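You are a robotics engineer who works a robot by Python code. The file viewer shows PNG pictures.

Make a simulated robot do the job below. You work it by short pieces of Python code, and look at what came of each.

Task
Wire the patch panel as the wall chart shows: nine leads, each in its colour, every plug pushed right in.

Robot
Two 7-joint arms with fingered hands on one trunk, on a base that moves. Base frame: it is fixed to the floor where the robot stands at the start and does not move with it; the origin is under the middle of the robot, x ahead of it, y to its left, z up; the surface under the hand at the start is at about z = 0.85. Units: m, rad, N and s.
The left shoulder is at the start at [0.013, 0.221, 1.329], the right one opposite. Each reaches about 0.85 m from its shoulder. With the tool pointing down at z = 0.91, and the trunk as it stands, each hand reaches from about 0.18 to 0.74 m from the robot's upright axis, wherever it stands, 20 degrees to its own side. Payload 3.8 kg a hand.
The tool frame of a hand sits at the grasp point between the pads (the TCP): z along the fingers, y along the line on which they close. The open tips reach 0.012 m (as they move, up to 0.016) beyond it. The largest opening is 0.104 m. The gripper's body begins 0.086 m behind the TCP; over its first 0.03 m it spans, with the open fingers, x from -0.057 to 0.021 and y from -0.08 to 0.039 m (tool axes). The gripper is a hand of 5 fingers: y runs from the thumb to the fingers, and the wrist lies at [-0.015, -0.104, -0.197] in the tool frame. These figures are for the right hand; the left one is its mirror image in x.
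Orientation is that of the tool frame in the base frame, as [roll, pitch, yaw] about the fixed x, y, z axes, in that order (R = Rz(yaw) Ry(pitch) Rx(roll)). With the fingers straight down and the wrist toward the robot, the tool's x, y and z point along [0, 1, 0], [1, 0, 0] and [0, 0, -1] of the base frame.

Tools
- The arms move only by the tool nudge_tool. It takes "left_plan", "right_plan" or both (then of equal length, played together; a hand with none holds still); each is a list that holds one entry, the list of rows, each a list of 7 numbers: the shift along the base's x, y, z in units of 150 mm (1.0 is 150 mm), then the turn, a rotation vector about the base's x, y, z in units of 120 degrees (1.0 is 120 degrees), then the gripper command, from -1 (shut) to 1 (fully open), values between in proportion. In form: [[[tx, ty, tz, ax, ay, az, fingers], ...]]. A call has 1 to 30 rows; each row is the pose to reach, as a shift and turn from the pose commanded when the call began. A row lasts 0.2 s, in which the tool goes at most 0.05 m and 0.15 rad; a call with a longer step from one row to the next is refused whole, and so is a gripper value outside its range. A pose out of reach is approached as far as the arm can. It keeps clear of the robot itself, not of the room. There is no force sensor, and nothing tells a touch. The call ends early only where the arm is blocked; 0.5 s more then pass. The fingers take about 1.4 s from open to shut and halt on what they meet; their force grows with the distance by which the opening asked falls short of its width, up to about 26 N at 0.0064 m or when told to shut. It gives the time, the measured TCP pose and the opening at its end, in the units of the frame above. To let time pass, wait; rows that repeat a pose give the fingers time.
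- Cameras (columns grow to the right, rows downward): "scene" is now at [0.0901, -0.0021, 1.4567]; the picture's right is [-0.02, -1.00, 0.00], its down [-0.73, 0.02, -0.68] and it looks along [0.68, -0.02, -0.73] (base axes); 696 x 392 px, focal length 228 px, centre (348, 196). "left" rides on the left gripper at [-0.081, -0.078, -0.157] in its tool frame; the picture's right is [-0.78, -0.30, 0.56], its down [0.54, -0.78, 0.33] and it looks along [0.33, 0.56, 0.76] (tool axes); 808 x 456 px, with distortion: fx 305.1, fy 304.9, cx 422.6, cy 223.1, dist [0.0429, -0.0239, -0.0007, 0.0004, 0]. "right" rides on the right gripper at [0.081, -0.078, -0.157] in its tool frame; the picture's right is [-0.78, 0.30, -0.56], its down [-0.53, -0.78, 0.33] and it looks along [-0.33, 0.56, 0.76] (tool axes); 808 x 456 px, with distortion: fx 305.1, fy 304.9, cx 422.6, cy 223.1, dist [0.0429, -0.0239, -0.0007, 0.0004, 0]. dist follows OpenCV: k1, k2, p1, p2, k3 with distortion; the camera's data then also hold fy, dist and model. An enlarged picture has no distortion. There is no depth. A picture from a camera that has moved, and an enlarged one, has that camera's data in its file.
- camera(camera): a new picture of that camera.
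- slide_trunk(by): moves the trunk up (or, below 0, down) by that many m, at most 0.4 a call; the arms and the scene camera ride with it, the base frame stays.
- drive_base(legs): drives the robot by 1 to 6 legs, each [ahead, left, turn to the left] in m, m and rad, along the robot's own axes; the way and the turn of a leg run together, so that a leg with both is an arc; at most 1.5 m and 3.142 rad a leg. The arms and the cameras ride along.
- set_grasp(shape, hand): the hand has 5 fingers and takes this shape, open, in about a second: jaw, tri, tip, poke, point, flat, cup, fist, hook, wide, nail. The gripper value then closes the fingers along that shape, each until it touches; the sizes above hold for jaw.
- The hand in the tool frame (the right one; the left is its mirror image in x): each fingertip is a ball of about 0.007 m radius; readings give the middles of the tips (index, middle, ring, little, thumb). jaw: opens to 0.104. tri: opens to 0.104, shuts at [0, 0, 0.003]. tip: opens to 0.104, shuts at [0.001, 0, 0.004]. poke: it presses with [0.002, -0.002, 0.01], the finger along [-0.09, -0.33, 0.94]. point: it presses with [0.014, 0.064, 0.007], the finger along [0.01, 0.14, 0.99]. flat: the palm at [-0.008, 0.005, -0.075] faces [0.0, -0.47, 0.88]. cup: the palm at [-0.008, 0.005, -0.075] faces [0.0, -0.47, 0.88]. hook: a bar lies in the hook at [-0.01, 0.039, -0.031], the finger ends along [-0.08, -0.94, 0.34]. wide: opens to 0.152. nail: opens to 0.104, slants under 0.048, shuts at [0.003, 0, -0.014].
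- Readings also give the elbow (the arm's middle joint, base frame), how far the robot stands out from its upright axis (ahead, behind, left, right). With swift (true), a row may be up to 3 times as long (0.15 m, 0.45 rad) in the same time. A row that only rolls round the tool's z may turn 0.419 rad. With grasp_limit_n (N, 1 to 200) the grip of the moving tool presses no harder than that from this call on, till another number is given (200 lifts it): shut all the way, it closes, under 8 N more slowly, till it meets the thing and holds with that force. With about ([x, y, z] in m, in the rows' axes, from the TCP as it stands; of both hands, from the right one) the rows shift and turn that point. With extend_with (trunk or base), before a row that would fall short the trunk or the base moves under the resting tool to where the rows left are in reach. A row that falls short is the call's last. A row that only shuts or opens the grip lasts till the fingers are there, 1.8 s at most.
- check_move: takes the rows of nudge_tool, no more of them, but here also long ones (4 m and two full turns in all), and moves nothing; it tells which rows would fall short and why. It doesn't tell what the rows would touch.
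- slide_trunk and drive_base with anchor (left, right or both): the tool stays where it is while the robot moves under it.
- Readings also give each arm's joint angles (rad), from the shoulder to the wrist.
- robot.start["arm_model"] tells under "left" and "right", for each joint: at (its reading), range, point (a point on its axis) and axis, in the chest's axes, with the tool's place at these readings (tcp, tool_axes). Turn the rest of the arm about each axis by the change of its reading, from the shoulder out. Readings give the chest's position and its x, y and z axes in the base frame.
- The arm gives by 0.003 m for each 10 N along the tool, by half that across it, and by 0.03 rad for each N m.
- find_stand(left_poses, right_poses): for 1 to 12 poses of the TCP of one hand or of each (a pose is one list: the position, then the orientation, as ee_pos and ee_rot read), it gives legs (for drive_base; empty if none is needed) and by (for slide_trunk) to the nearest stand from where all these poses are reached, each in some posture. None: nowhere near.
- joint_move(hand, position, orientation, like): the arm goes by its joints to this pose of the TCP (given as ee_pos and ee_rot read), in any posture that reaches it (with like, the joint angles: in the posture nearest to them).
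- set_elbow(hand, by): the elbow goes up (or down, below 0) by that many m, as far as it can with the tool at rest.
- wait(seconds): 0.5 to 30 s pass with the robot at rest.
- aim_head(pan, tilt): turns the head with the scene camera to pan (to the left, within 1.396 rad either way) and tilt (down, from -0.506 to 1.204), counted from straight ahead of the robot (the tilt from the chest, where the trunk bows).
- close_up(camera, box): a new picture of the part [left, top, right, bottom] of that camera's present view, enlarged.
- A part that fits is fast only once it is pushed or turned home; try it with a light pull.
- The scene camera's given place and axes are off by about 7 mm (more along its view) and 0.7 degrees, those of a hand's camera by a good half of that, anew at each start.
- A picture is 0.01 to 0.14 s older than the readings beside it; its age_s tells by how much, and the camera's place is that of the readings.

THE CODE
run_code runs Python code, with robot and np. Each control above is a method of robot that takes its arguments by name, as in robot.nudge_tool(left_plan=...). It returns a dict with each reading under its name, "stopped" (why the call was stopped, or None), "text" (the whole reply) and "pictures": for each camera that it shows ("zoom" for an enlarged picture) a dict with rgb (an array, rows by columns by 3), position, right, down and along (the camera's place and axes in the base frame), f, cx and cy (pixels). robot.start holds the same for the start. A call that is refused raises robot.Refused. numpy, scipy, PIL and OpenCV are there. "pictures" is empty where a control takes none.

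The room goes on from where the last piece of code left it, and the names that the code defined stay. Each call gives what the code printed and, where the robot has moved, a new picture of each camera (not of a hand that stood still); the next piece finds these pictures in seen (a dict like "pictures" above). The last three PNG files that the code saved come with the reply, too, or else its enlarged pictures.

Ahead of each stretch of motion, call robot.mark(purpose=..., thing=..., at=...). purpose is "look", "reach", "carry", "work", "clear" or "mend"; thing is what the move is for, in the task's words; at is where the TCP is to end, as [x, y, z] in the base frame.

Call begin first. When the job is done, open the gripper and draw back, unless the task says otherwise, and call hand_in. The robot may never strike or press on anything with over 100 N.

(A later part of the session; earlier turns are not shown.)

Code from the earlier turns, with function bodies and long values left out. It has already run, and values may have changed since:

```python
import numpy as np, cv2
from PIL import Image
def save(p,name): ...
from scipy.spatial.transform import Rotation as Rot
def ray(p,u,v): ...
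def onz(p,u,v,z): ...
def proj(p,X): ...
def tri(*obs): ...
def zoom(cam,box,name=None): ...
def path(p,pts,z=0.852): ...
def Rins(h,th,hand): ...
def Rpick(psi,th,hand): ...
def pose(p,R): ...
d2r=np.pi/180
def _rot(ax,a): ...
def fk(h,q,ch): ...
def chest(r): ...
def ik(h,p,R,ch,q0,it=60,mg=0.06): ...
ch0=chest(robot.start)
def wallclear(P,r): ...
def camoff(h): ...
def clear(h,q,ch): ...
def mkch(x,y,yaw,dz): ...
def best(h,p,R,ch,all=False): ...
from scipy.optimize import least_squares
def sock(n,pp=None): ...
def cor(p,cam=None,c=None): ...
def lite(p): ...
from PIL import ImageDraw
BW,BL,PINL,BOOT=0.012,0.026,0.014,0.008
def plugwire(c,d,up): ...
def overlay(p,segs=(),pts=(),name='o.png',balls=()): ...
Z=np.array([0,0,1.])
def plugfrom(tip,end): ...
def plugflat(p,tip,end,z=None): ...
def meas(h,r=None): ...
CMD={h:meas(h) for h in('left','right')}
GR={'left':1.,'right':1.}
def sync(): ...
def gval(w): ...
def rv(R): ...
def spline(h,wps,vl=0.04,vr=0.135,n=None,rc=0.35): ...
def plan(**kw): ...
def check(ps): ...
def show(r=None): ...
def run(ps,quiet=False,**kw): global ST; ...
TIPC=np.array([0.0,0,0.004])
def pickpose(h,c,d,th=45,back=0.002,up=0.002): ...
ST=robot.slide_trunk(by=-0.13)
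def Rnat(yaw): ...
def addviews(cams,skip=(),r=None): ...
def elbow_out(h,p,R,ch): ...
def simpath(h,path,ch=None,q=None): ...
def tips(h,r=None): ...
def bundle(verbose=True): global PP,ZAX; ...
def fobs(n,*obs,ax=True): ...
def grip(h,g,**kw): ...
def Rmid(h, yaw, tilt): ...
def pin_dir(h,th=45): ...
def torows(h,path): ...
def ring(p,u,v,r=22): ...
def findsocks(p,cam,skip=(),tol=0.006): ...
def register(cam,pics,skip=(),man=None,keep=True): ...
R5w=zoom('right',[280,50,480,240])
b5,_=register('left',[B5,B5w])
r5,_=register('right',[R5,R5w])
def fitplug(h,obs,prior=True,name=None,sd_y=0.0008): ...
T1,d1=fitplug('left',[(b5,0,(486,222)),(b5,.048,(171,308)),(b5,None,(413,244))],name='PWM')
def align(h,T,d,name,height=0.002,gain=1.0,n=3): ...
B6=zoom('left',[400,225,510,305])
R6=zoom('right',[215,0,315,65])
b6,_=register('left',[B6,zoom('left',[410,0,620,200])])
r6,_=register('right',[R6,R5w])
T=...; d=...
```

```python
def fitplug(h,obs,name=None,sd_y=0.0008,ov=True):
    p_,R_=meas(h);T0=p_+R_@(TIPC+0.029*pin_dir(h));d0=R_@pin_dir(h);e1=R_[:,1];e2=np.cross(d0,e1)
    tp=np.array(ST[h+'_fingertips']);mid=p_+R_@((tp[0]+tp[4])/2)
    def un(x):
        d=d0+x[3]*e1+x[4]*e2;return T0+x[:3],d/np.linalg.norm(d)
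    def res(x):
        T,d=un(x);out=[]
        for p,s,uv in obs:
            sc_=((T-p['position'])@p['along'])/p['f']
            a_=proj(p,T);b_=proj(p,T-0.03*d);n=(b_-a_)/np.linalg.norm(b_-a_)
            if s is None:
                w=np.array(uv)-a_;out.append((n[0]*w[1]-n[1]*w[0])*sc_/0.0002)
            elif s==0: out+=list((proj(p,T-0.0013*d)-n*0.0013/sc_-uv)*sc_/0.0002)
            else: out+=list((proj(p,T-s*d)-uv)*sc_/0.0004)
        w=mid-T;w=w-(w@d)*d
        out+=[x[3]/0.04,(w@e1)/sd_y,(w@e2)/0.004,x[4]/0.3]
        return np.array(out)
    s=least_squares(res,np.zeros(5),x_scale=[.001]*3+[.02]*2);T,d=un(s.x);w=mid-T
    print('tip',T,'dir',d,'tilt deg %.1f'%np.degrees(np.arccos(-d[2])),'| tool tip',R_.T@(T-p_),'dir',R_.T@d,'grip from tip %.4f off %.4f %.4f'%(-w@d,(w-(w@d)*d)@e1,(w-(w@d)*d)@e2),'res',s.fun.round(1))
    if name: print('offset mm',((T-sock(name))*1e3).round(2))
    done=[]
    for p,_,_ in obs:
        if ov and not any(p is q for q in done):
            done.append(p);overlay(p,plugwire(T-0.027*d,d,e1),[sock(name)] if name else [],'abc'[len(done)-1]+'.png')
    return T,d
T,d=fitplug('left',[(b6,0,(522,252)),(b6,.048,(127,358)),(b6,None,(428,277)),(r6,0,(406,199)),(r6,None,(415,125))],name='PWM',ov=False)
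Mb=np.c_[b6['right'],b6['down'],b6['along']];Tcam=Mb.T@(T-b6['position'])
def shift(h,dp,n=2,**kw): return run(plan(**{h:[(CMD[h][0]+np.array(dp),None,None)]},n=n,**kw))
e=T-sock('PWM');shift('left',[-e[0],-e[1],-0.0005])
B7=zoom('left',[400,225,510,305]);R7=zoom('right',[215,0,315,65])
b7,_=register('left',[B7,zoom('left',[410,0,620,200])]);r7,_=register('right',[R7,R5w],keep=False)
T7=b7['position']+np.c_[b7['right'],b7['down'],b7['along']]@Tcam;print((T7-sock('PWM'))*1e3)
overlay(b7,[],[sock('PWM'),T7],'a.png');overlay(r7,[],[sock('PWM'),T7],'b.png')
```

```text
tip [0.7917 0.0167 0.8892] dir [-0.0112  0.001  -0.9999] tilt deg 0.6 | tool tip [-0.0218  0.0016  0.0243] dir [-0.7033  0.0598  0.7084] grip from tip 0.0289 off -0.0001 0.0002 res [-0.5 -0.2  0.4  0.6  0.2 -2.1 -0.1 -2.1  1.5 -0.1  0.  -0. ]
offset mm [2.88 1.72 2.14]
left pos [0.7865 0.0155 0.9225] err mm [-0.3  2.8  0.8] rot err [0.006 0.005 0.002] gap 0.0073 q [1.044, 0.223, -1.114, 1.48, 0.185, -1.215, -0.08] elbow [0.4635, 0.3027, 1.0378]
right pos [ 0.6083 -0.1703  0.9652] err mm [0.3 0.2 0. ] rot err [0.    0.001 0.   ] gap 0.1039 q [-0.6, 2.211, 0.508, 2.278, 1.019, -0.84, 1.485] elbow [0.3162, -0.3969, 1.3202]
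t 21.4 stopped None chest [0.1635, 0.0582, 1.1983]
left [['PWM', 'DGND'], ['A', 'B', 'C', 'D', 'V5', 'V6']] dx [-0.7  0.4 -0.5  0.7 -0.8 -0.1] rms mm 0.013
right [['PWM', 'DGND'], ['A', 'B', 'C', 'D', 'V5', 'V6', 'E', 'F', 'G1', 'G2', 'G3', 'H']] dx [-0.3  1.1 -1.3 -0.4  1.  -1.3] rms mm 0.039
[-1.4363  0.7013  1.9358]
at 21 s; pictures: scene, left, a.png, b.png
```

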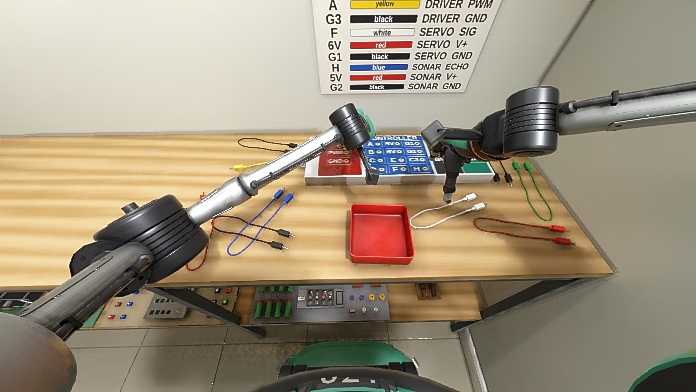

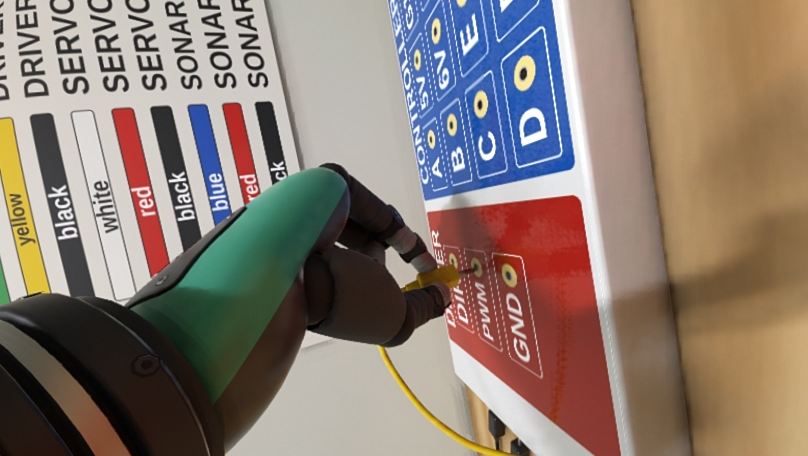

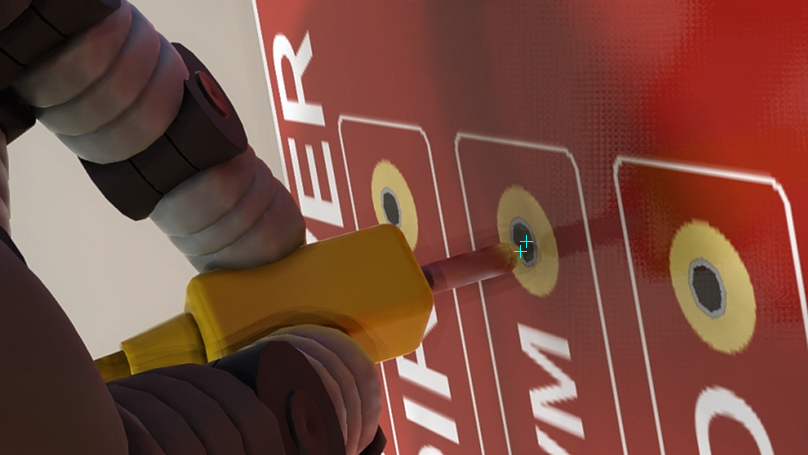

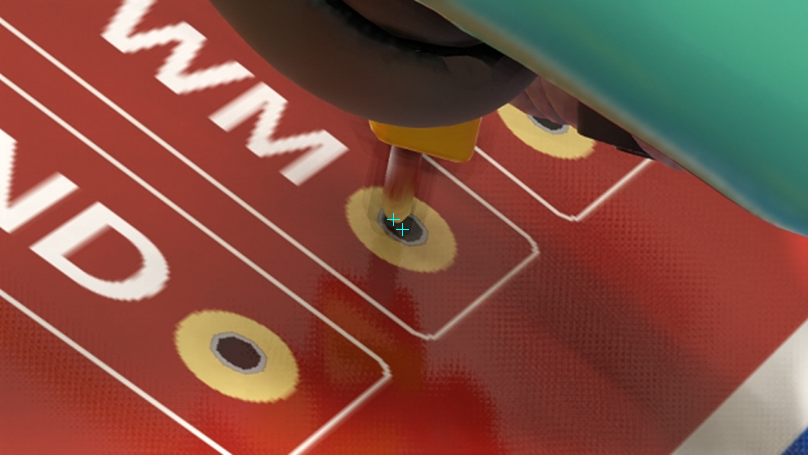

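```python
p0=CMD['left'][0].copy()
run(plan(left=[(p0+[0.0007,-0.0005,-0.002],None,None),(p0+[0.0007,-0.0005,-0.009],None,None)],vl=0.003))
B7=zoom('left',[400,225,510,305]);R7=zoom('right',[215,0,315,65])
b7,_=register('left',[B7,zoom('left',[410,0,620,200])],skip=['PWM']);r7,_=register('right',[R7,R5w],keep=False,skip=['PWM'])
T7=b7['position']+np.c_[b7['right'],b7['down'],b7['along']]@Tcam;print((T7-sock('PWM'))*1e3)
overlay(b7,[],[sock('PWM'),T7],'a.png');overlay(r7,[],[sock('PWM'),T7],'b.png')
```

```text
left pos [0.7884 0.0108 0.9149] err mm [ 0.9 -1.4  2.2] rot err [0.004 0.003 0.002] gap 0.0092 q [1.035, 0.211, -1.121, 1.457, 0.169, -1.197, -0.072] elbow [0.4632, 0.2966, 1.0336]
right pos [ 0.608  -0.1704  0.9652] err mm [0.  0.1 0. ] rot err [0.    0.001 0.   ] gap 0.1039 q [-0.602, 2.211, 0.508, 2.278, 1.019, -0.84, 1.485] elbow [0.3162, -0.3969, 1.3202]
t 22.9 stopped None chest [0.1631, 0.0581, 1.1983]
left [['DGND'], ['A', 'B', 'C', 'D', 'V5', 'V6']] dx [-1.9 -0.7  0.3  0.1  0.5  0.2] rms mm 0.02
right [['DGND'], ['A', 'B', 'C', 'D', 'V5', 'V6', 'E', 'F', 'G1', 'G2', 'G3', 'H']] dx [-0.2  1.1 -1.3 -0.3  0.7 -1.1] rms mm 0.037
[-0.6934 -2.6732 -5.8026]
at 23 s; pictures: scene, left, a.png, b.png
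```

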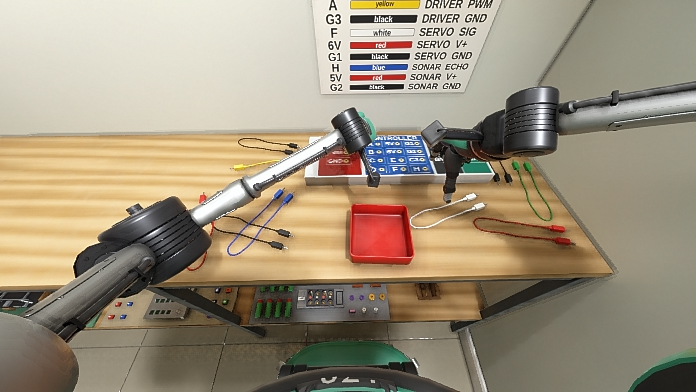

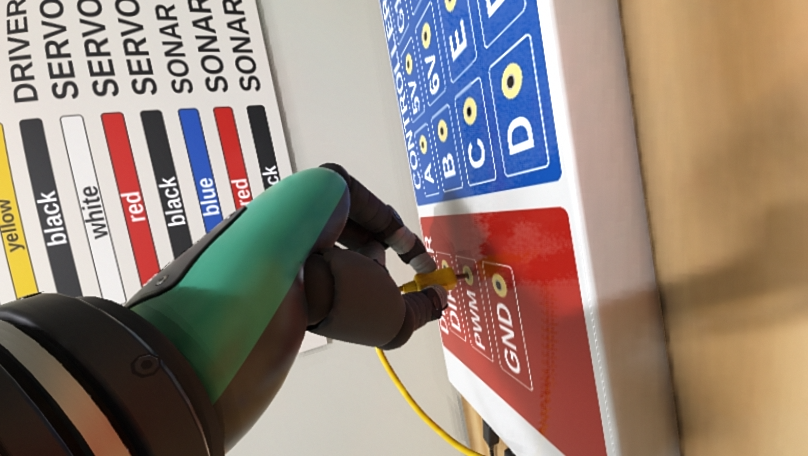

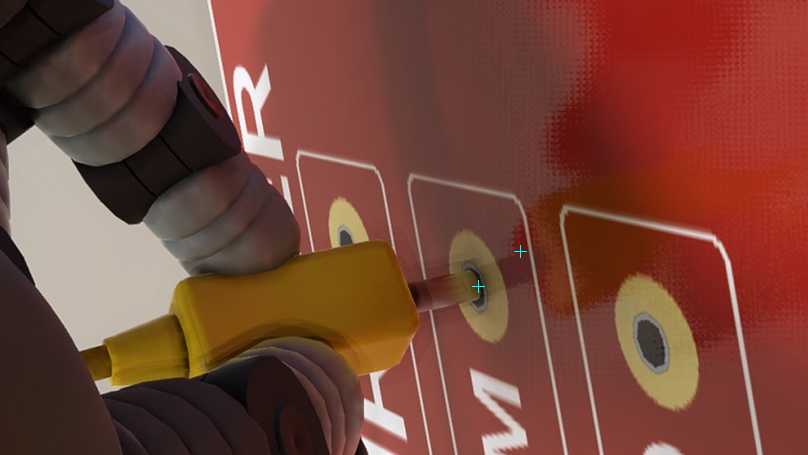

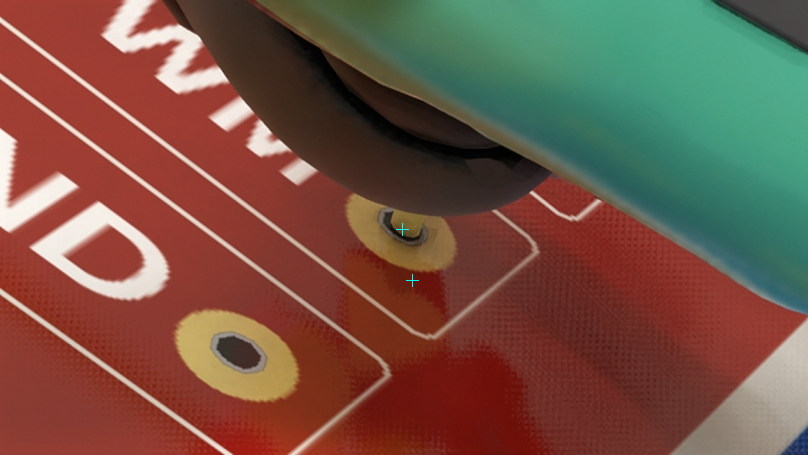

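```python
p0=CMD['left'][0].copy()
run(plan(left=[(p0+[0.0003,0.0015,-0.003],None,None),(p0+[0.0003,0.0015,-0.011],None,None)],vl=0.003))
B7=zoom('left',[390,230,500,310])
b7,_=register('left',[B7,zoom('left',[400,0,620,210])],skip=['PWM'])
T7=b7['position']+np.c_[b7['right'],b7['down'],b7['along']]@Tcam;print((T7-sock('PWM'))*1e3)
overlay(b7,[],[sock('PWM'),T7],'a.png')
```

```text
left pos [0.787  0.0122 0.9099] err mm [-0.8 -1.5  8.2] rot err [ 0.001 -0.006 -0.003] gap 0.0076 q [1.023, 0.215, -1.122, 1.454, 0.155, -1.178, -0.065] elbow [0.4612, 0.3009, 1.0319]
right pos [ 0.6066 -0.1684  0.9657] err mm [-1.4  2.1  0.5] rot err [0. 0. 0.] gap 0.1039 q [-0.602, 2.211, 0.508, 2.278, 1.018, -0.84, 1.487] elbow [0.3162, -0.3969, 1.3202]
t 24.4 stopped None chest [0.1619, 0.0592, 1.1967]
left [['DGND'], ['A', 'B', 'C', 'D', 'V5', 'V6']] dx [-2.1 -0.7 -0.5 -0.4  0.2 -0.2] rms mm 0.018
[ -0.9136  -2.2066 -10.6279]
at 24 s; pictures: scene, left, a.png
```

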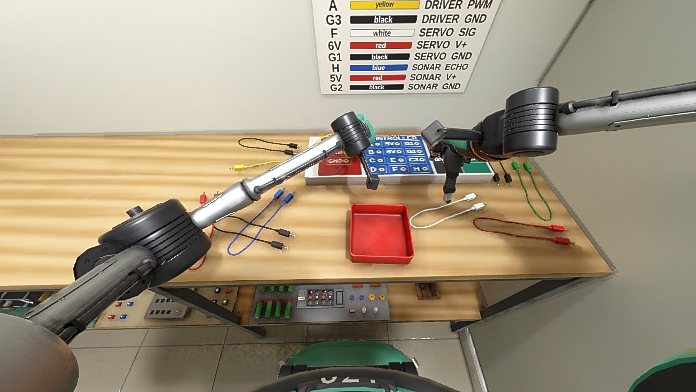

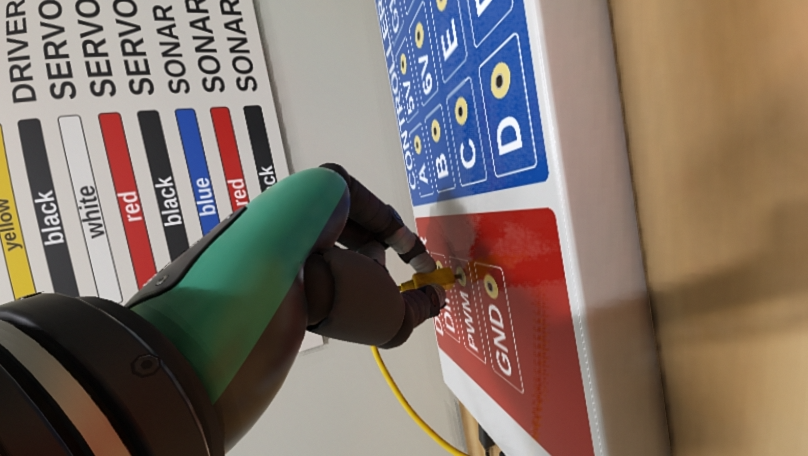

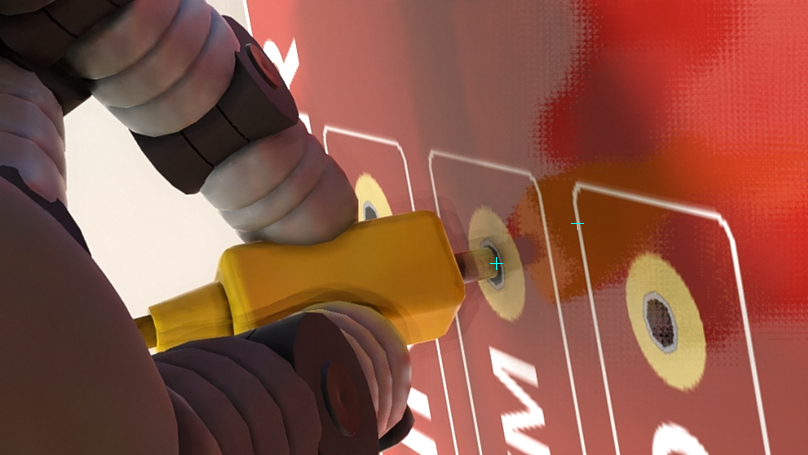

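```python
shift('left',[0.001,0.003,0.0],n=3)
def lookins(box=[390,230,500,310]):
    global b7
    B7=zoom('left',box)
    b7,_=register('left',[B7,zoom('left',[400,0,620,210])],skip=['PWM'],keep=False)
    T7=b7['position']+np.c_[b7['right'],b7['down'],b7['along']]@Tcam;print((T7-sock('PWM'))*1e3)
    overlay(b7,plugwire(sock('PWM')+0.013*Z,-Z,meas('left')[1][:,1]),[sock('PWM')],'a.png')
lookins()
```

```text
left pos [0.7884 0.0119 0.9101] err mm [-0.4 -4.8  8.4] rot err [ 0.001 -0.005 -0.003] gap 0.0079 q [1.025, 0.22, -1.121, 1.457, 0.161, -1.176, -0.068] elbow [0.4592, 0.3009, 1.03]
right pos [ 0.6066 -0.1688  0.9658] err mm [-1.4  1.7  0.6] rot err [0. 0. 0.] gap 0.1039 q [-0.602, 2.211, 0.508, 2.278, 1.019, -0.84, 1.485] elbow [0.3162, -0.3969, 1.3202]
t 25.4 stopped None chest [0.1619, 0.0588, 1.1966]
left [['DGND'], ['A', 'B', 'C', 'D', 'V5', 'V6']] dx [-0.9 -0.1  0.1 -0.   1.4  0.7] rms mm 0.022
[ -0.426   -1.2163 -10.3888]
at 25 s; pictures: scene, a.png
```

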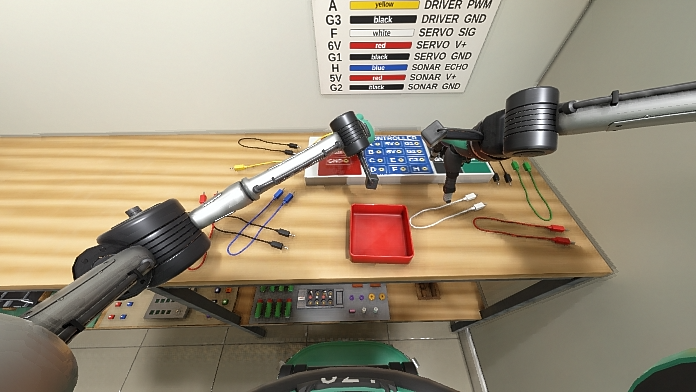

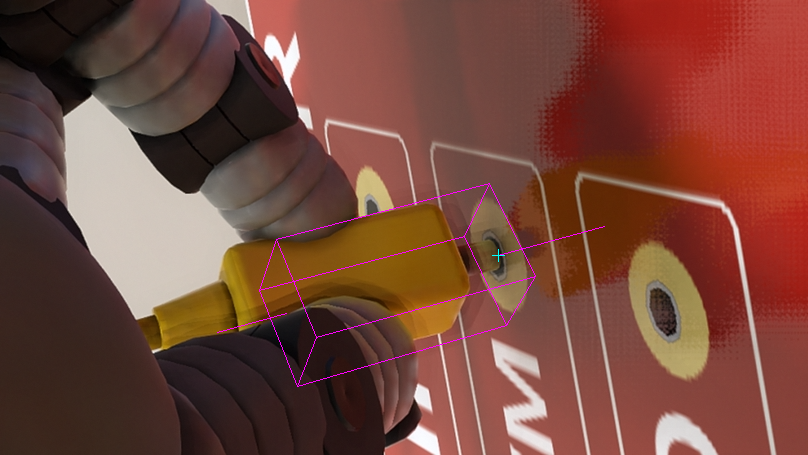

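```python
print(ST['text'])
print(robot.check_move(left_plan=[[[0,0,0,0,0,0,-1]]])['text'])
print(CMD['left'][0]+CMD['left'][1]@np.array(ST['left_fingertips'][0]),tips('left'))
save(robot.camera(camera='right')['pictures']['right'],'b.png');zoom('scene',[300,95,420,200],'c.png')
```

```text
time_s: 25.4
left_ee_pos: [0.7884, 0.0119, 0.9101]
left_ee_rot: [-3.061, -0.777, 0.547]
left_finger_gap: 0.0079
left_shape: tip
left_fingertips: [[-0.0013, 0.0105, 0.0029], [0.0081, -0.0014, -0.0588], [0.0248, -0.0041, -0.066], [0.0372, -0.004, -0.0712], [-0.0002, -0.01, 0.0023]]
left_joint angles: [1.025, 0.22, -1.121, 1.457, 0.161, -1.176, -0.068]
left_elbow: [0.4592, 0.3009, 1.03]
right_ee_pos: [0.6066, -0.1688, 0.9658]
right_ee_rot: [-3.14, 0.0, 1.508]
right_finger_gap: 0.1039
right_shape: tip
right_fingertips: [[0.0005, 0.0576, 0.0022], [-0.0089, -0.0028, -0.0468], [-0.0249, -0.0081, -0.0556], [-0.0369, -0.0078, -0.0606], [-0.0003, -0.0594, 0.0025]]
right_joint angles: [-0.602, 2.211, 0.508, 2.278, 1.019, -0.84, 1.485]
right_elbow: [0.3162, -0.3969, 1.3202]
left joints allow a turn about the tool's z of: [1.396, -1.745]
trunk travel left (down, up): [-0.269, 0.188]
robot x, y, heading: [0.1673, 0.0596, -0.065]
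stands out: [0.645, 0.361, 0.35, 0.525]
chest position: [0.1619, 0.0588, 1.1966]
chest axes: [[0.9938, -0.0628, -0.0915], [0.0631, 0.998, 0.0004], [0.0913, -0.0062, 0.9958]]
head pan, tilt: [-0.024, 0.813]
every row is in reach
left fingertips at the last pose, as now bent (base frame): [[0.796, 0.01, 0.9], [0.762, -0.003, 0.952], [0.767, 0.001, 0.968], [0.771, 0.004, 0.98], [0.785, 0.026, 0.902]]
[0.7956 0.0088 0.8981] (array([0.7952, 0.004 , 0.9065]), array([0.7839, 0.021 , 0.9089]))
at 25 s; pictures: scene, b.png, c.png
```

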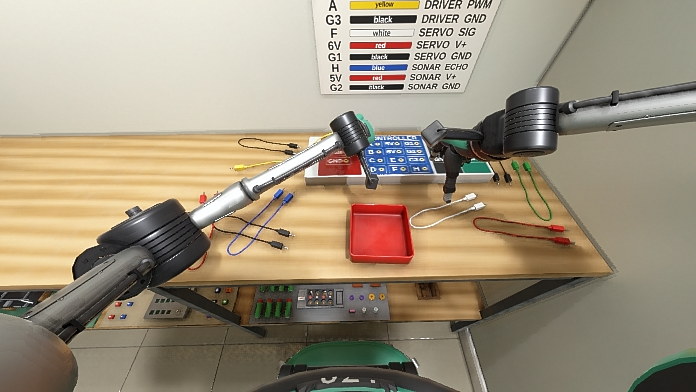

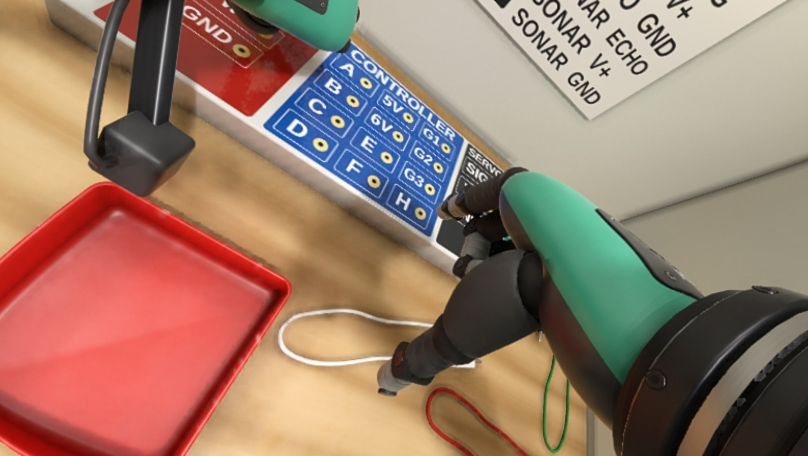

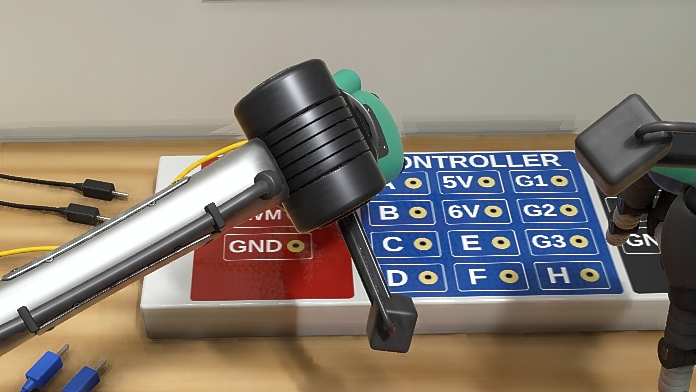

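```python
shift('left',[0,-0.001,-0.005],n=3)
lookins();print(ST['left_fingertips'])
```

```text
left pos [0.7873 0.013  0.9096] err mm [-1.5 -2.7 12.9] rot err [-0.001 -0.009 -0.001] gap 0.0079 q [1.021, 0.218, -1.122, 1.454, 0.154, -1.169, -0.065] elbow [0.4593, 0.2992, 1.0286]
right pos [ 0.6061 -0.1686  0.966 ] err mm [-1.9  1.9  0.8] rot err [-0.001 -0.005  0.   ] gap 0.1039 q [-0.602, 2.211, 0.508, 2.278, 1.018, -0.84, 1.485] elbow [0.3162, -0.3969, 1.3202]
t 26.5 stopped None chest [0.1603, 0.0591, 1.1979]
left [['DGND'], ['A', 'B', 'C', 'D', 'V5', 'V6']] dx [-1.7 -0.1 -1.2 -0.7  0.  -1.1] rms mm 0.018
[ -0.4137  -1.3619 -11.5167]
[[-0.0013, 0.0105, 0.0029], [0.0081, -0.0014, -0.0588], [0.0248, -0.0041, -0.066], [0.0372, -0.004, -0.0712], [-0.0002, -0.01, 0.0023]]
at 26 s; pictures: scene, a.png
```

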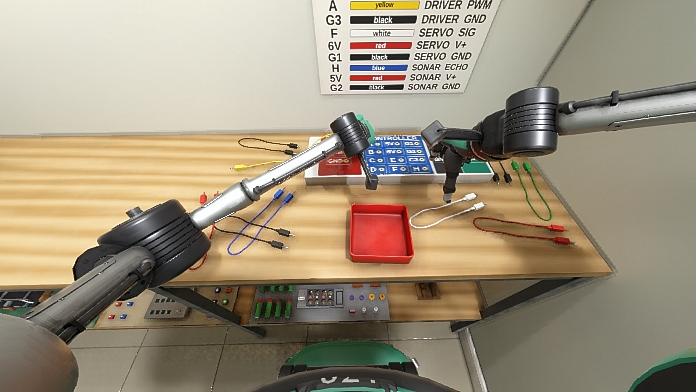

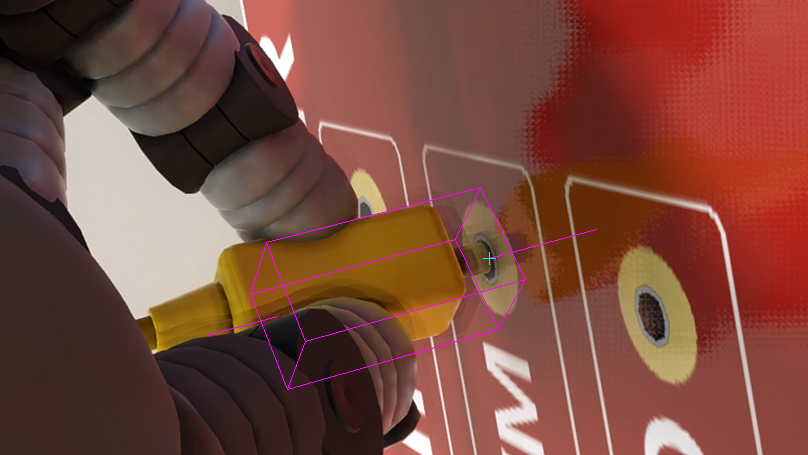

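```python
shift('left',[0.001,0.005,0.0],n=4)
lookins();print(ST['left_fingertips'])
```

```text
left pos [0.7866 0.0152 0.9078] err mm [-3.2 -5.5 11.1] rot err [-0.003 -0.011 -0.008] gap 0.0075 q [1.014, 0.229, -1.121, 1.464, 0.154, -1.162, -0.065] elbow [0.4574, 0.3006, 1.0299]
right pos [ 0.6057 -0.1719  0.9669] err mm [-2.3 -1.4  1.7] rot err [ 0.001 -0.005 -0.   ] gap 0.1039 q [-0.602, 2.211, 0.508, 2.278, 1.019, -0.84, 1.485] elbow [0.3162, -0.3969, 1.3202]
t 27.5 stopped None chest [0.1608, 0.0585, 1.1977]
left [['DGND'], ['A', 'B', 'C', 'D', 'V5', 'V6']] dx [-1.7  0.3  0.2 -0.9 -0.7 -0.6] rms mm 0.017
[ -0.8073  -0.061  -12.4138]
[[-0.0013, 0.0105, 0.0029], [0.0081, -0.0014, -0.0588], [0.0248, -0.0041, -0.066], [0.0372, -0.004, -0.0712], [-0.0002, -0.01, 0.0023]]
at 28 s; pictures: scene, a.png
```

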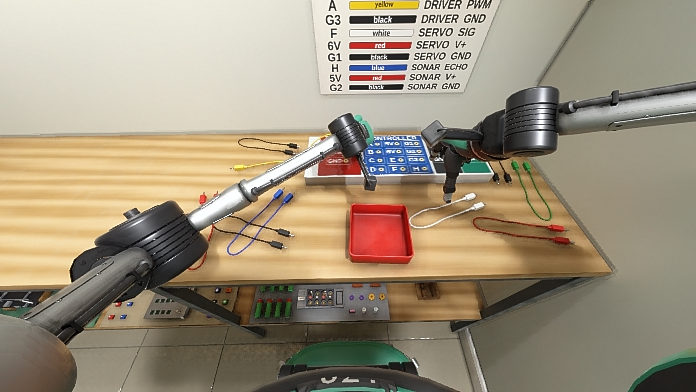

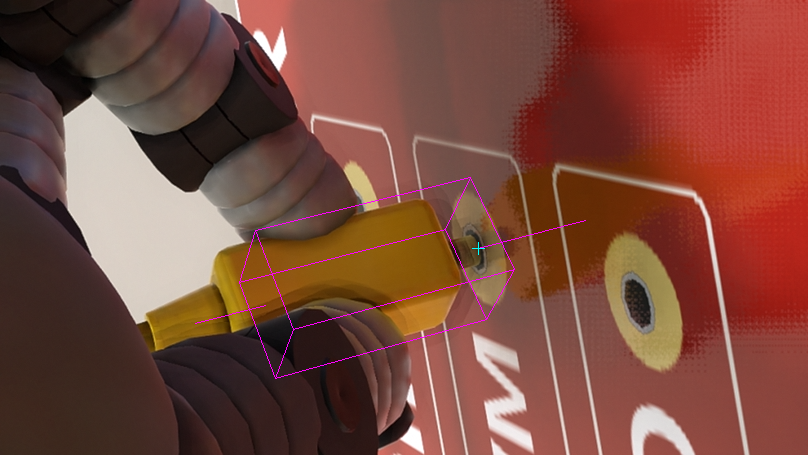

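```python
shift('left',[0.001,0.0,-0.006],n=2)
lookins();print(ST['left_fingertips'])
```

```text
left pos [0.7874 0.0138 0.9067] err mm [-3.4 -6.9 16. ] rot err [-0.006 -0.015 -0.008] gap 0.0075 q [1.012, 0.227, -1.121, 1.456, 0.15, -1.154, -0.065] elbow [0.4572, 0.3023, 1.0299]
right pos [ 0.6039 -0.1704  0.9678] err mm [-4.1  0.1  2.6] rot err [ 0.001 -0.007 -0.   ] gap 0.1039 q [-0.602, 2.211, 0.508, 2.278, 1.018, -0.84, 1.485] elbow [0.3162, -0.3969, 1.3202]
t 28.2 stopped None chest [0.1595, 0.0586, 1.1986]
left [['DGND'], ['A', 'B', 'C', 'D', 'V5', 'V6']] dx [-1.1  0.2  1.4 -0.1  0.3 -0.6] rms mm 0.022
[ -0.4165   0.0121 -13.7283]
[[-0.0013, 0.0105, 0.0029], [0.0081, -0.0014, -0.0588], [0.0248, -0.0041, -0.066], [0.0372, -0.004, -0.0712], [0.0011, -0.0101, 0.0021]]
at 28 s; pictures: scene, a.png
```

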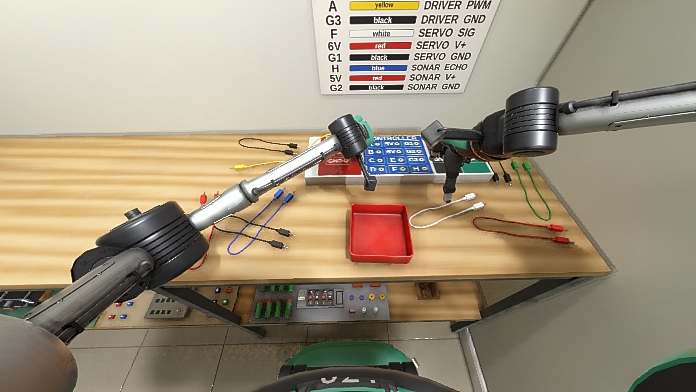

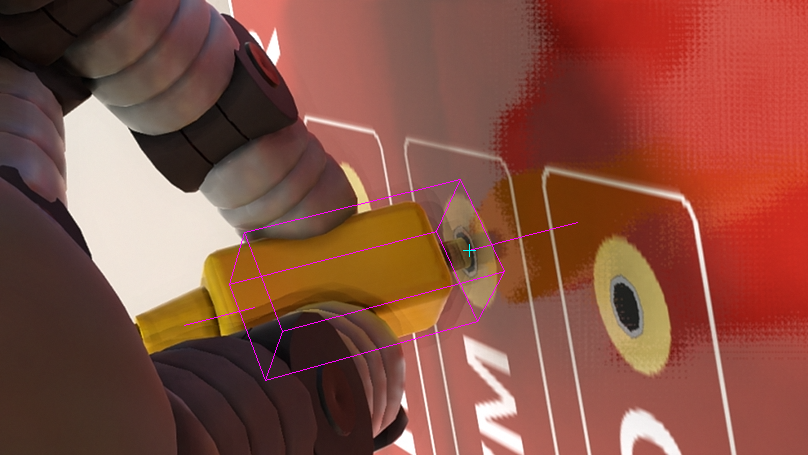

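```python
def truecmd(h):
    t=robot.check_move(**{h+'_plan':[[[0,0,0,0,0,0,GR[h]]]]})['text']
    F=np.array(eval(t.split('(base frame): ')[1].split('\n')[0]));Tt=np.array(ST[h+'_fingertips'])
    return (F-Tt@CMD[h][1].T).mean(0)
print(truecmd('left')-CMD['left'][0])
shift('left',[0.002,-0.007,0.014],n=3)
lookins();print(ST['left_fingertips'],truecmd('left')-meas('left')[0])
Image.open('a.png').save('b.png')
shift('left',[0,0,0.005],n=2)
lookins();print(ST['left_fingertips'],truecmd('left')-meas('left')[0])
```

```text
[0.0011 0.0009 0.0018]
left pos [0.7884 0.0132 0.9084] err mm [-4.4 -0.5  3.7] rot err [ 0.003 -0.     0.001] gap 0.0072 q [1.025, 0.209, -1.119, 1.44, 0.164, -1.176, -0.075] elbow [0.4594, 0.2995, 1.0304]
right pos [ 0.6058 -0.1697  0.9679] err mm [-2.2  0.8  2.7] rot err [-0.001 -0.005  0.   ] gap 0.1039 q [-0.6, 2.21, 0.508, 2.279, 1.019, -0.84, 1.485] elbow [0.3162, -0.3969, 1.3202]
t 29.2 stopped None chest [0.1615, 0.0604, 1.1972]
left [['DGND'], ['A', 'B', 'C', 'D', 'V5', 'V6']] dx [-1.4 -0.4  0.4 -0.4 -2.2 -1.7] rms mm 0.022
[  0.1678  -0.801  -12.3976]
[[-0.0011, 0.0093, 0.0032], [0.0081, -0.0014, -0.0588], [0.0248, -0.0041, -0.066], [0.0372, -0.004, -0.0712], [0.0001, -0.0107, 0.0029]] [ 0.0055  0.0015 -0.0019]
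left pos [0.7895 0.0129 0.9096] err mm [-3.3 -0.8 -0.1] rot err [0.005 0.008 0.002] gap 0.0069 q [1.028, 0.209, -1.115, 1.44, 0.173, -1.183, -0.08] elbow [0.4623, 0.2989, 1.0316]
right pos [ 0.6061 -0.1694  0.9662] err mm [-1.9  1.1  1. ] rot err [-0.001 -0.003  0.   ] gap 0.1039 q [-0.6, 2.21, 0.508, 2.279, 1.019, -0.84, 1.485] elbow [0.3162, -0.3969, 1.3202]
t 29.8 stopped None chest [0.1624, 0.0594, 1.1984]
left [['DGND'], ['A', 'B', 'C', 'D', 'V5', 'V6']] dx [-0.7  0.1 -1.  -0.3 -1.9  0.4] rms mm 0.019
[  0.4216  -1.0068 -11.7261]
[[-0.002, 0.0087, 0.0028], [0.0081, -0.0014, -0.0588], [0.0248, -0.0041, -0.066], [0.0372, -0.004, -0.0712], [-0.0005, -0.0106, 0.0032]] [0.0042 0.0014 0.0017]
at 30 s; pictures: scene, b.png, a.png
```

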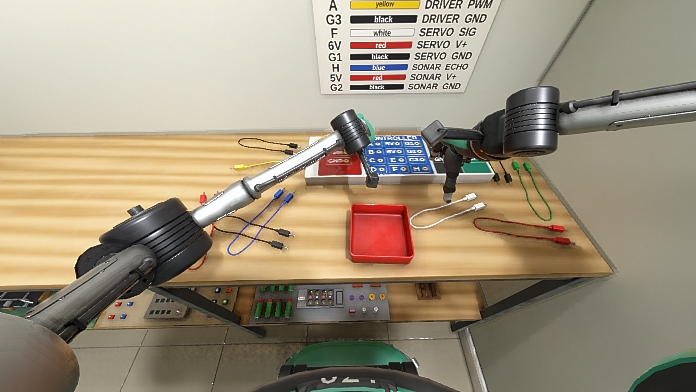

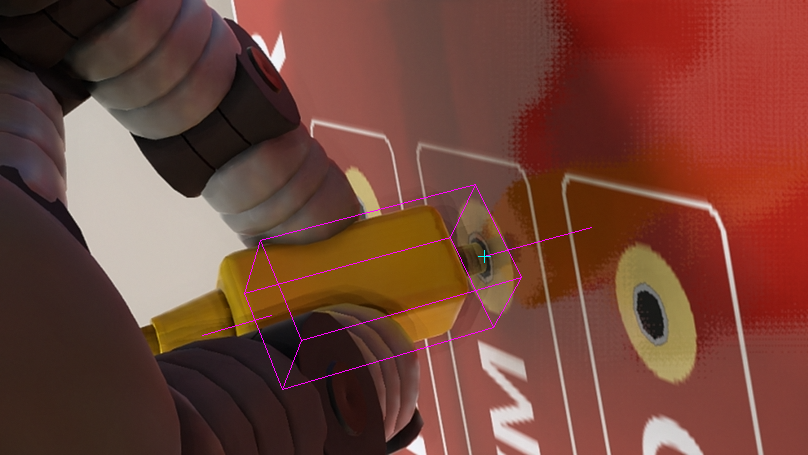

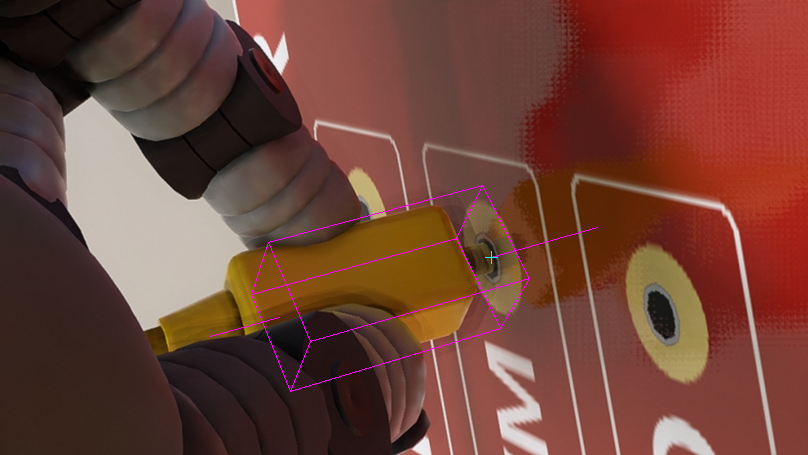

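```python
shift('left',[-0.003,0,0.006],n=2)
lookins();print(ST['left_fingertips'],truecmd('left')-meas('left')[0])
```

```text
left pos [0.7874 0.0145 0.9112] err mm [-2.4  0.8 -4.5] rot err [0.005 0.014 0.   ] gap 0.0066 q [1.028, 0.218, -1.112, 1.459, 0.178, -1.196, -0.082] elbow [0.46, 0.2985, 1.0302]
right pos [ 0.6073 -0.1704  0.9654] err mm [-0.7  0.1  0.2] rot err [-0.    -0.001  0.001] gap 0.1039 q [-0.599, 2.21, 0.508, 2.279, 1.021, -0.84, 1.485] elbow [0.3162, -0.3969, 1.3202]
t 30.5 stopped None chest [0.1656, 0.0585, 1.1984]
left [['DGND'], ['A', 'B', 'C', 'D', 'V5', 'V6']] dx [-0.4  0.7 -0.4 -0.5 -1.   0.2] rms mm 0.013
[ -0.1628  -0.0126 -10.2593]
[[-0.002, 0.0099, 0.004], [0.0081, -0.0014, -0.0588], [0.0248, -0.0041, -0.066], [0.0372, -0.004, -0.0712], [-0.0022, -0.0116, 0.0031]] [ 0.0036 -0.0001  0.0061]
at 30 s; pictures: scene, a.png
```

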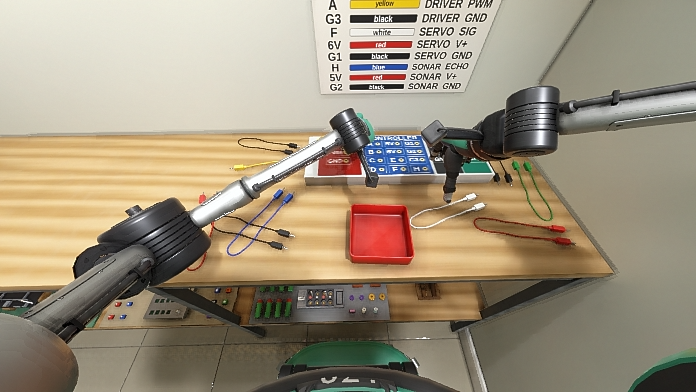

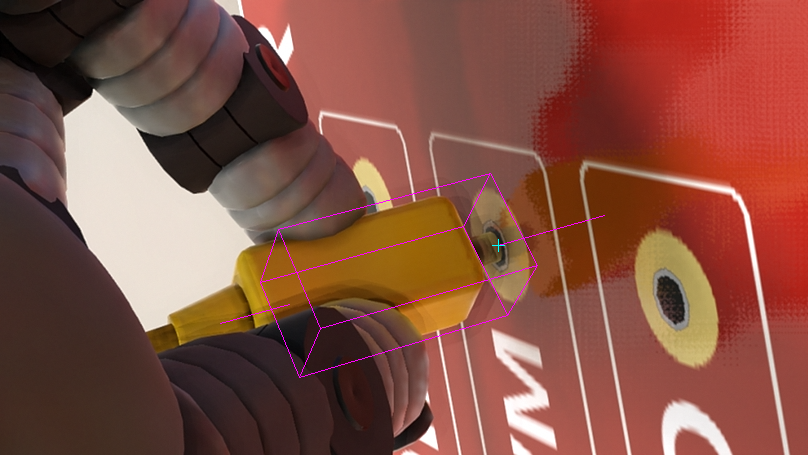

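```python
def aim(h,off,**kw):
    """command the measured pose plus off"""
    return shift(h,meas(h)[0]+np.array(off)-truecmd(h),**kw)
p0=CMD['left'][0]+meas('left')[0]-truecmd('left')
run(plan(left=[(p0+[-0.001,0.001,-0.006],None,None),(p0+[-0.002,0.002,-0.011],None,None),(p0+[-0.006,0.002,-0.011],None,None)],vl=0.003))
lookins();print(ST['left_fingertips'],truecmd('left')-meas('left')[0])
```

```text
left pos [0.7833 0.0136 0.906 ] err mm [ 3.1 -2.2  7.4] rot err [-0.004 -0.013 -0.003] gap 0.0065 q [1.002, 0.23, -1.119, 1.487, 0.136, -1.182, -0.058] elbow [0.459, 0.3033, 1.0255]
right pos [ 0.6077 -0.1705  0.9651] err mm [-0.3  0.  -0.1] rot err [-0.    -0.001  0.001] gap 0.1039 q [-0.602, 2.211, 0.508, 2.278, 1.018, -0.84, 1.485] elbow [0.3162, -0.3969, 1.3202]
t 32.6 stopped None chest [0.1644, 0.0585, 1.1976]
left [['DGND'], ['A', 'B', 'C', 'D', 'V5', 'V6']] dx [-0.9 -0.4 -0.9  0.1 -1.2 -0.2] rms mm 0.015
[ -5.1003  -0.8722 -14.2792]
[[-0.0014, 0.0107, 0.0047], [0.0081, -0.0014, -0.0588], [0.0248, -0.0041, -0.066], [0.0372, -0.004, -0.0712], [0.0018, -0.0088, 0.0021]] [-0.0022  0.0029 -0.0055]
at 33 s; pictures: scene, left, a.png
```

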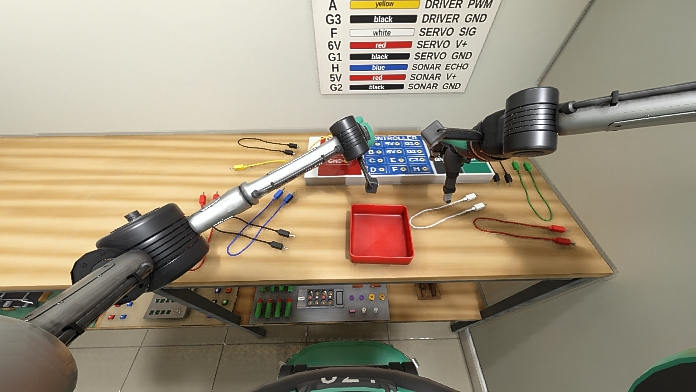

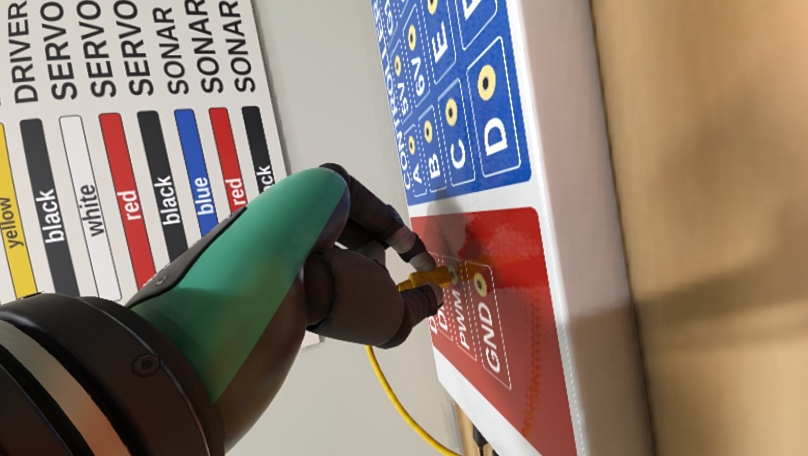

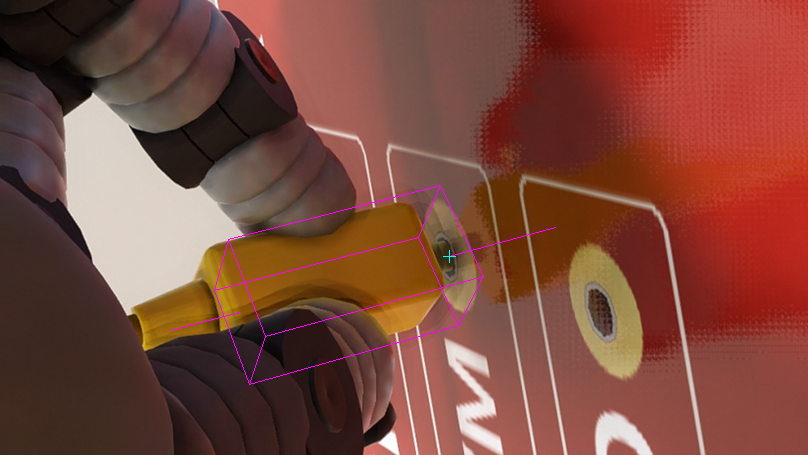

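```python
shift('left',[0.005,-0.002,0.005],n=2)
grip('left',gval(0.022))
lookins();print(ST['left_fingertips'],truecmd('left')-meas('left')[0])
save(b7,'b.png')
```

```text
left pos [0.7854 0.0132 0.9082] err mm [ 0.2 -0.6  4.6] rot err [ 0.003 -0.004 -0.001] gap 0.0066 q [1.011, 0.218, -1.117, 1.466, 0.148, -1.183, -0.066] elbow [0.4588, 0.302, 1.0264]
right pos [ 0.6074 -0.17    0.9654] err mm [-0.6  0.5  0.2] rot err [-0.    -0.002  0.001] gap 0.1039 q [-0.6, 2.211, 0.508, 2.278, 1.019, -0.84, 1.485] elbow [0.3162, -0.3969, 1.3202]
t 33.3 stopped None chest [0.1639, 0.0589, 1.1975]
left pos [0.786  0.0134 0.9038] err mm [ 0.8 -0.4  0.2] rot err [0.003 0.005 0.002] gap 0.0215 q [1.011, 0.218, -1.117, 1.463, 0.152, -1.185, -0.07] elbow [0.4588, 0.302, 1.0264]
right pos [ 0.6079 -0.17    0.9654] err mm [-0.1  0.5  0.2] rot err [-0.    -0.001  0.001] gap 0.1039 q [-0.6, 2.21, 0.508, 2.278, 1.019, -0.84, 1.485] elbow [0.3162, -0.3969, 1.3202]
t 34.8 stopped None chest [0.1646, 0.059, 1.1976]
left [['DGND'], ['A', 'B', 'C', 'D', 'V5', 'V6']] dx [-1.1  0.  -0.2 -0.3  0.1 -0.7] rms mm 0.016
[ -2.9998   0.4397 -16.5969]
[[0.0007, 0.0189, 0.0041], [0.0072, -0.004, -0.0503], [0.0252, -0.0058, -0.0581], [0.0366, -0.0069, -0.0635], [0.001, -0.0195, 0.0032]] [0.     0.0009 0.0014]
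at 35 s; pictures: scene, left, a.png, b.png
```

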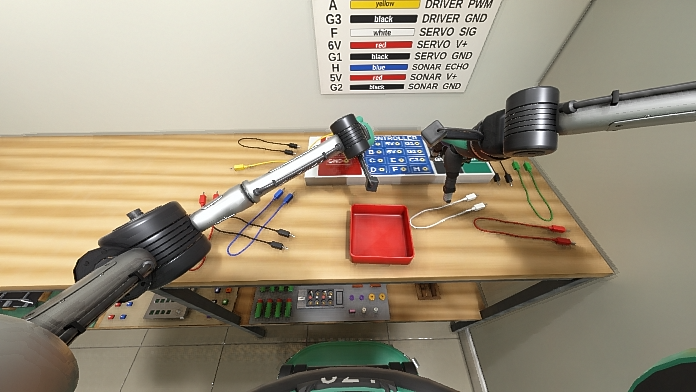

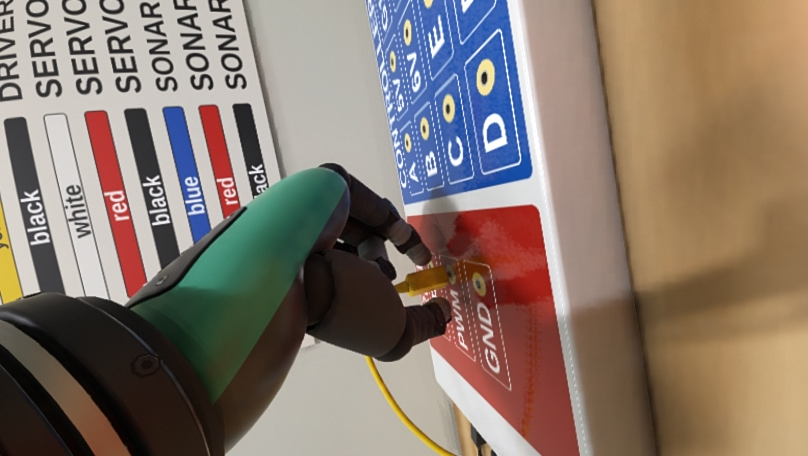

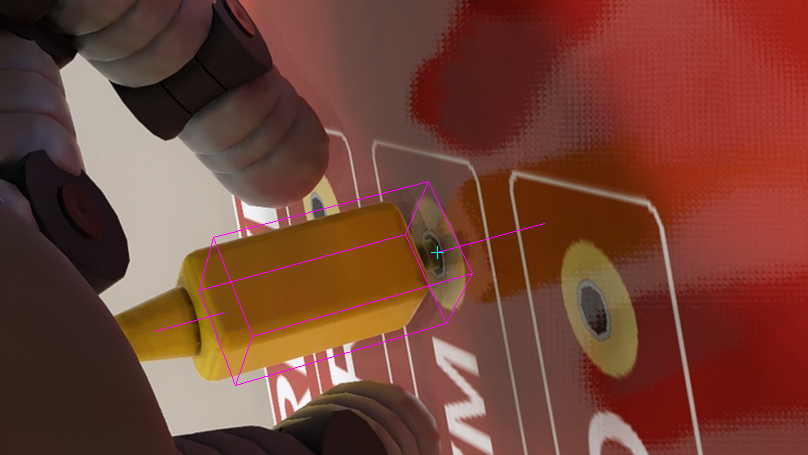

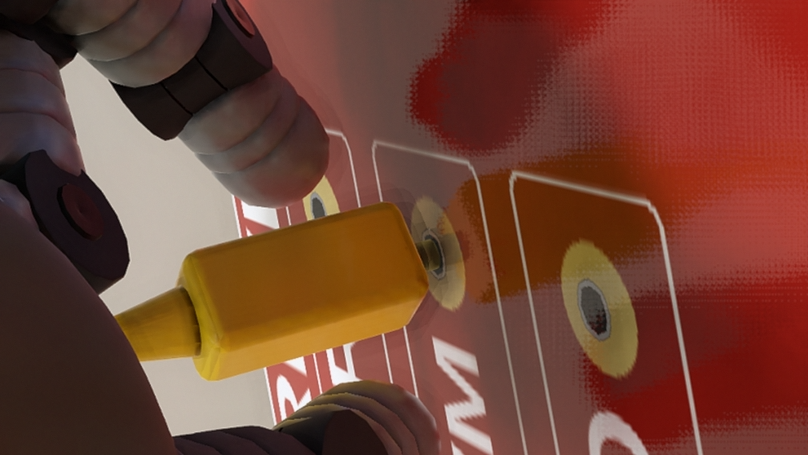

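```python
def jac(h,q=None,ch=None):
    q=np.array(ST[h+'_joint angles']) if q is None else q;ch=chest(ST) if ch is None else ch
    pp,RR,pts,axs=fk(h,q,ch);return np.r_[np.cross(axs,pp-pts).T,axs.T]
J=jac('left');J0=jac('left',np.array(robot.start['left_joint angles']),ch0)
print('now: per-joint give under an upward unit force (m^2)');
for i in range(7): print(i+1,J[:3,i]*J[2,i],J[3:,i]*J[2,i],' start zz,xx,yy',J0[2,i]**2,J0[0,i]**2,J0[1,i]**2)
# rounded-box silhouette for a plug standing in a socket
def silh(p,c,d,s):
    u=np.cross(d,s);pts=[];r_=0.0015
    sp=np.array([[np.cos(a)*np.cos(b),np.sin(a)*np.cos(b),np.sin(b)] for a in np.linspace(0,6.28,16) for b in np.linspace(-1.57,1.57,9)])
    for a in(-1,1):
        for b in(-1,1):
            for e in(-1,1): pts.append(c+a*d*(BL/2-r_)+b*s*(BW/2-r_)+e*u*(BW/2-r_)+r_*sp)
    return cv2.convexHull(proj(p,np.vstack(pts)).astype(np.float32))[:,0]
im=Image.fromarray(b7['rgb']).copy();D=ImageDraw.Draw(im)
for gap,col in((0,(0,255,255)),(0.005,(255,0,255))):
    s=Rot.from_euler('z',-5*d2r).apply(meas('left')[1][:,1]);s[2]=0;s/=np.linalg.norm(s)
    hl=silh(b7,sock('PWM')+(0.013+gap)*Z,-Z,s);D.line([tuple(x) for x in np.r_[hl,hl[:1]]],fill=col)
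im.save('a.png')
```

```text
now: per-joint give under an upward unit force (m^2)
1 [ 0.168  -0.0106  0.3399] [-0.0367 -0.5818 -0.0001]  start zz,xx,yy 0.2530434552529741 0.05122584886854287 0.0
2 [-0.0305 -0.0865  0.0191] [-0.0838  0.0053 -0.1097]  start zz,xx,yy 7.020421464627963e-05 2.6276253404757278e-05 0.207536986530375
3 [0.0619 0.0331 0.0915] [-0.2382 -0.0506  0.1795]  start zz,xx,yy 0.07352752189549579 0.01616294646121041 0.06955481926366607
4 [-0.0467 -0.0851  0.074 ] [-0.1352 -0.1081 -0.2098]  start zz,xx,yy 0.07940879480035469 0.0055357795703463225 0.04440179690162478
5 [0.0191 0.0132 0.0187] [ 0.0611 -0.1201  0.0225]  start zz,xx,yy 0.0014637541368022816 0.010057783926287497 0.03719500556155072
6 [ 0.0046 -0.0144  0.0051] [-0.0432 -0.031  -0.0479]  start zz,xx,yy 0.009639941391725006 0.028971897115202486 0.010498597277069997
7 [0.0004 0.0005 0.0004] [ 0.0147 -0.0028 -0.0115]  start zz,xx,yy 8.235306891204987e-05 0.00014326533479409187 0.0012431706962305028
at 35 s; pictures: a.png
```

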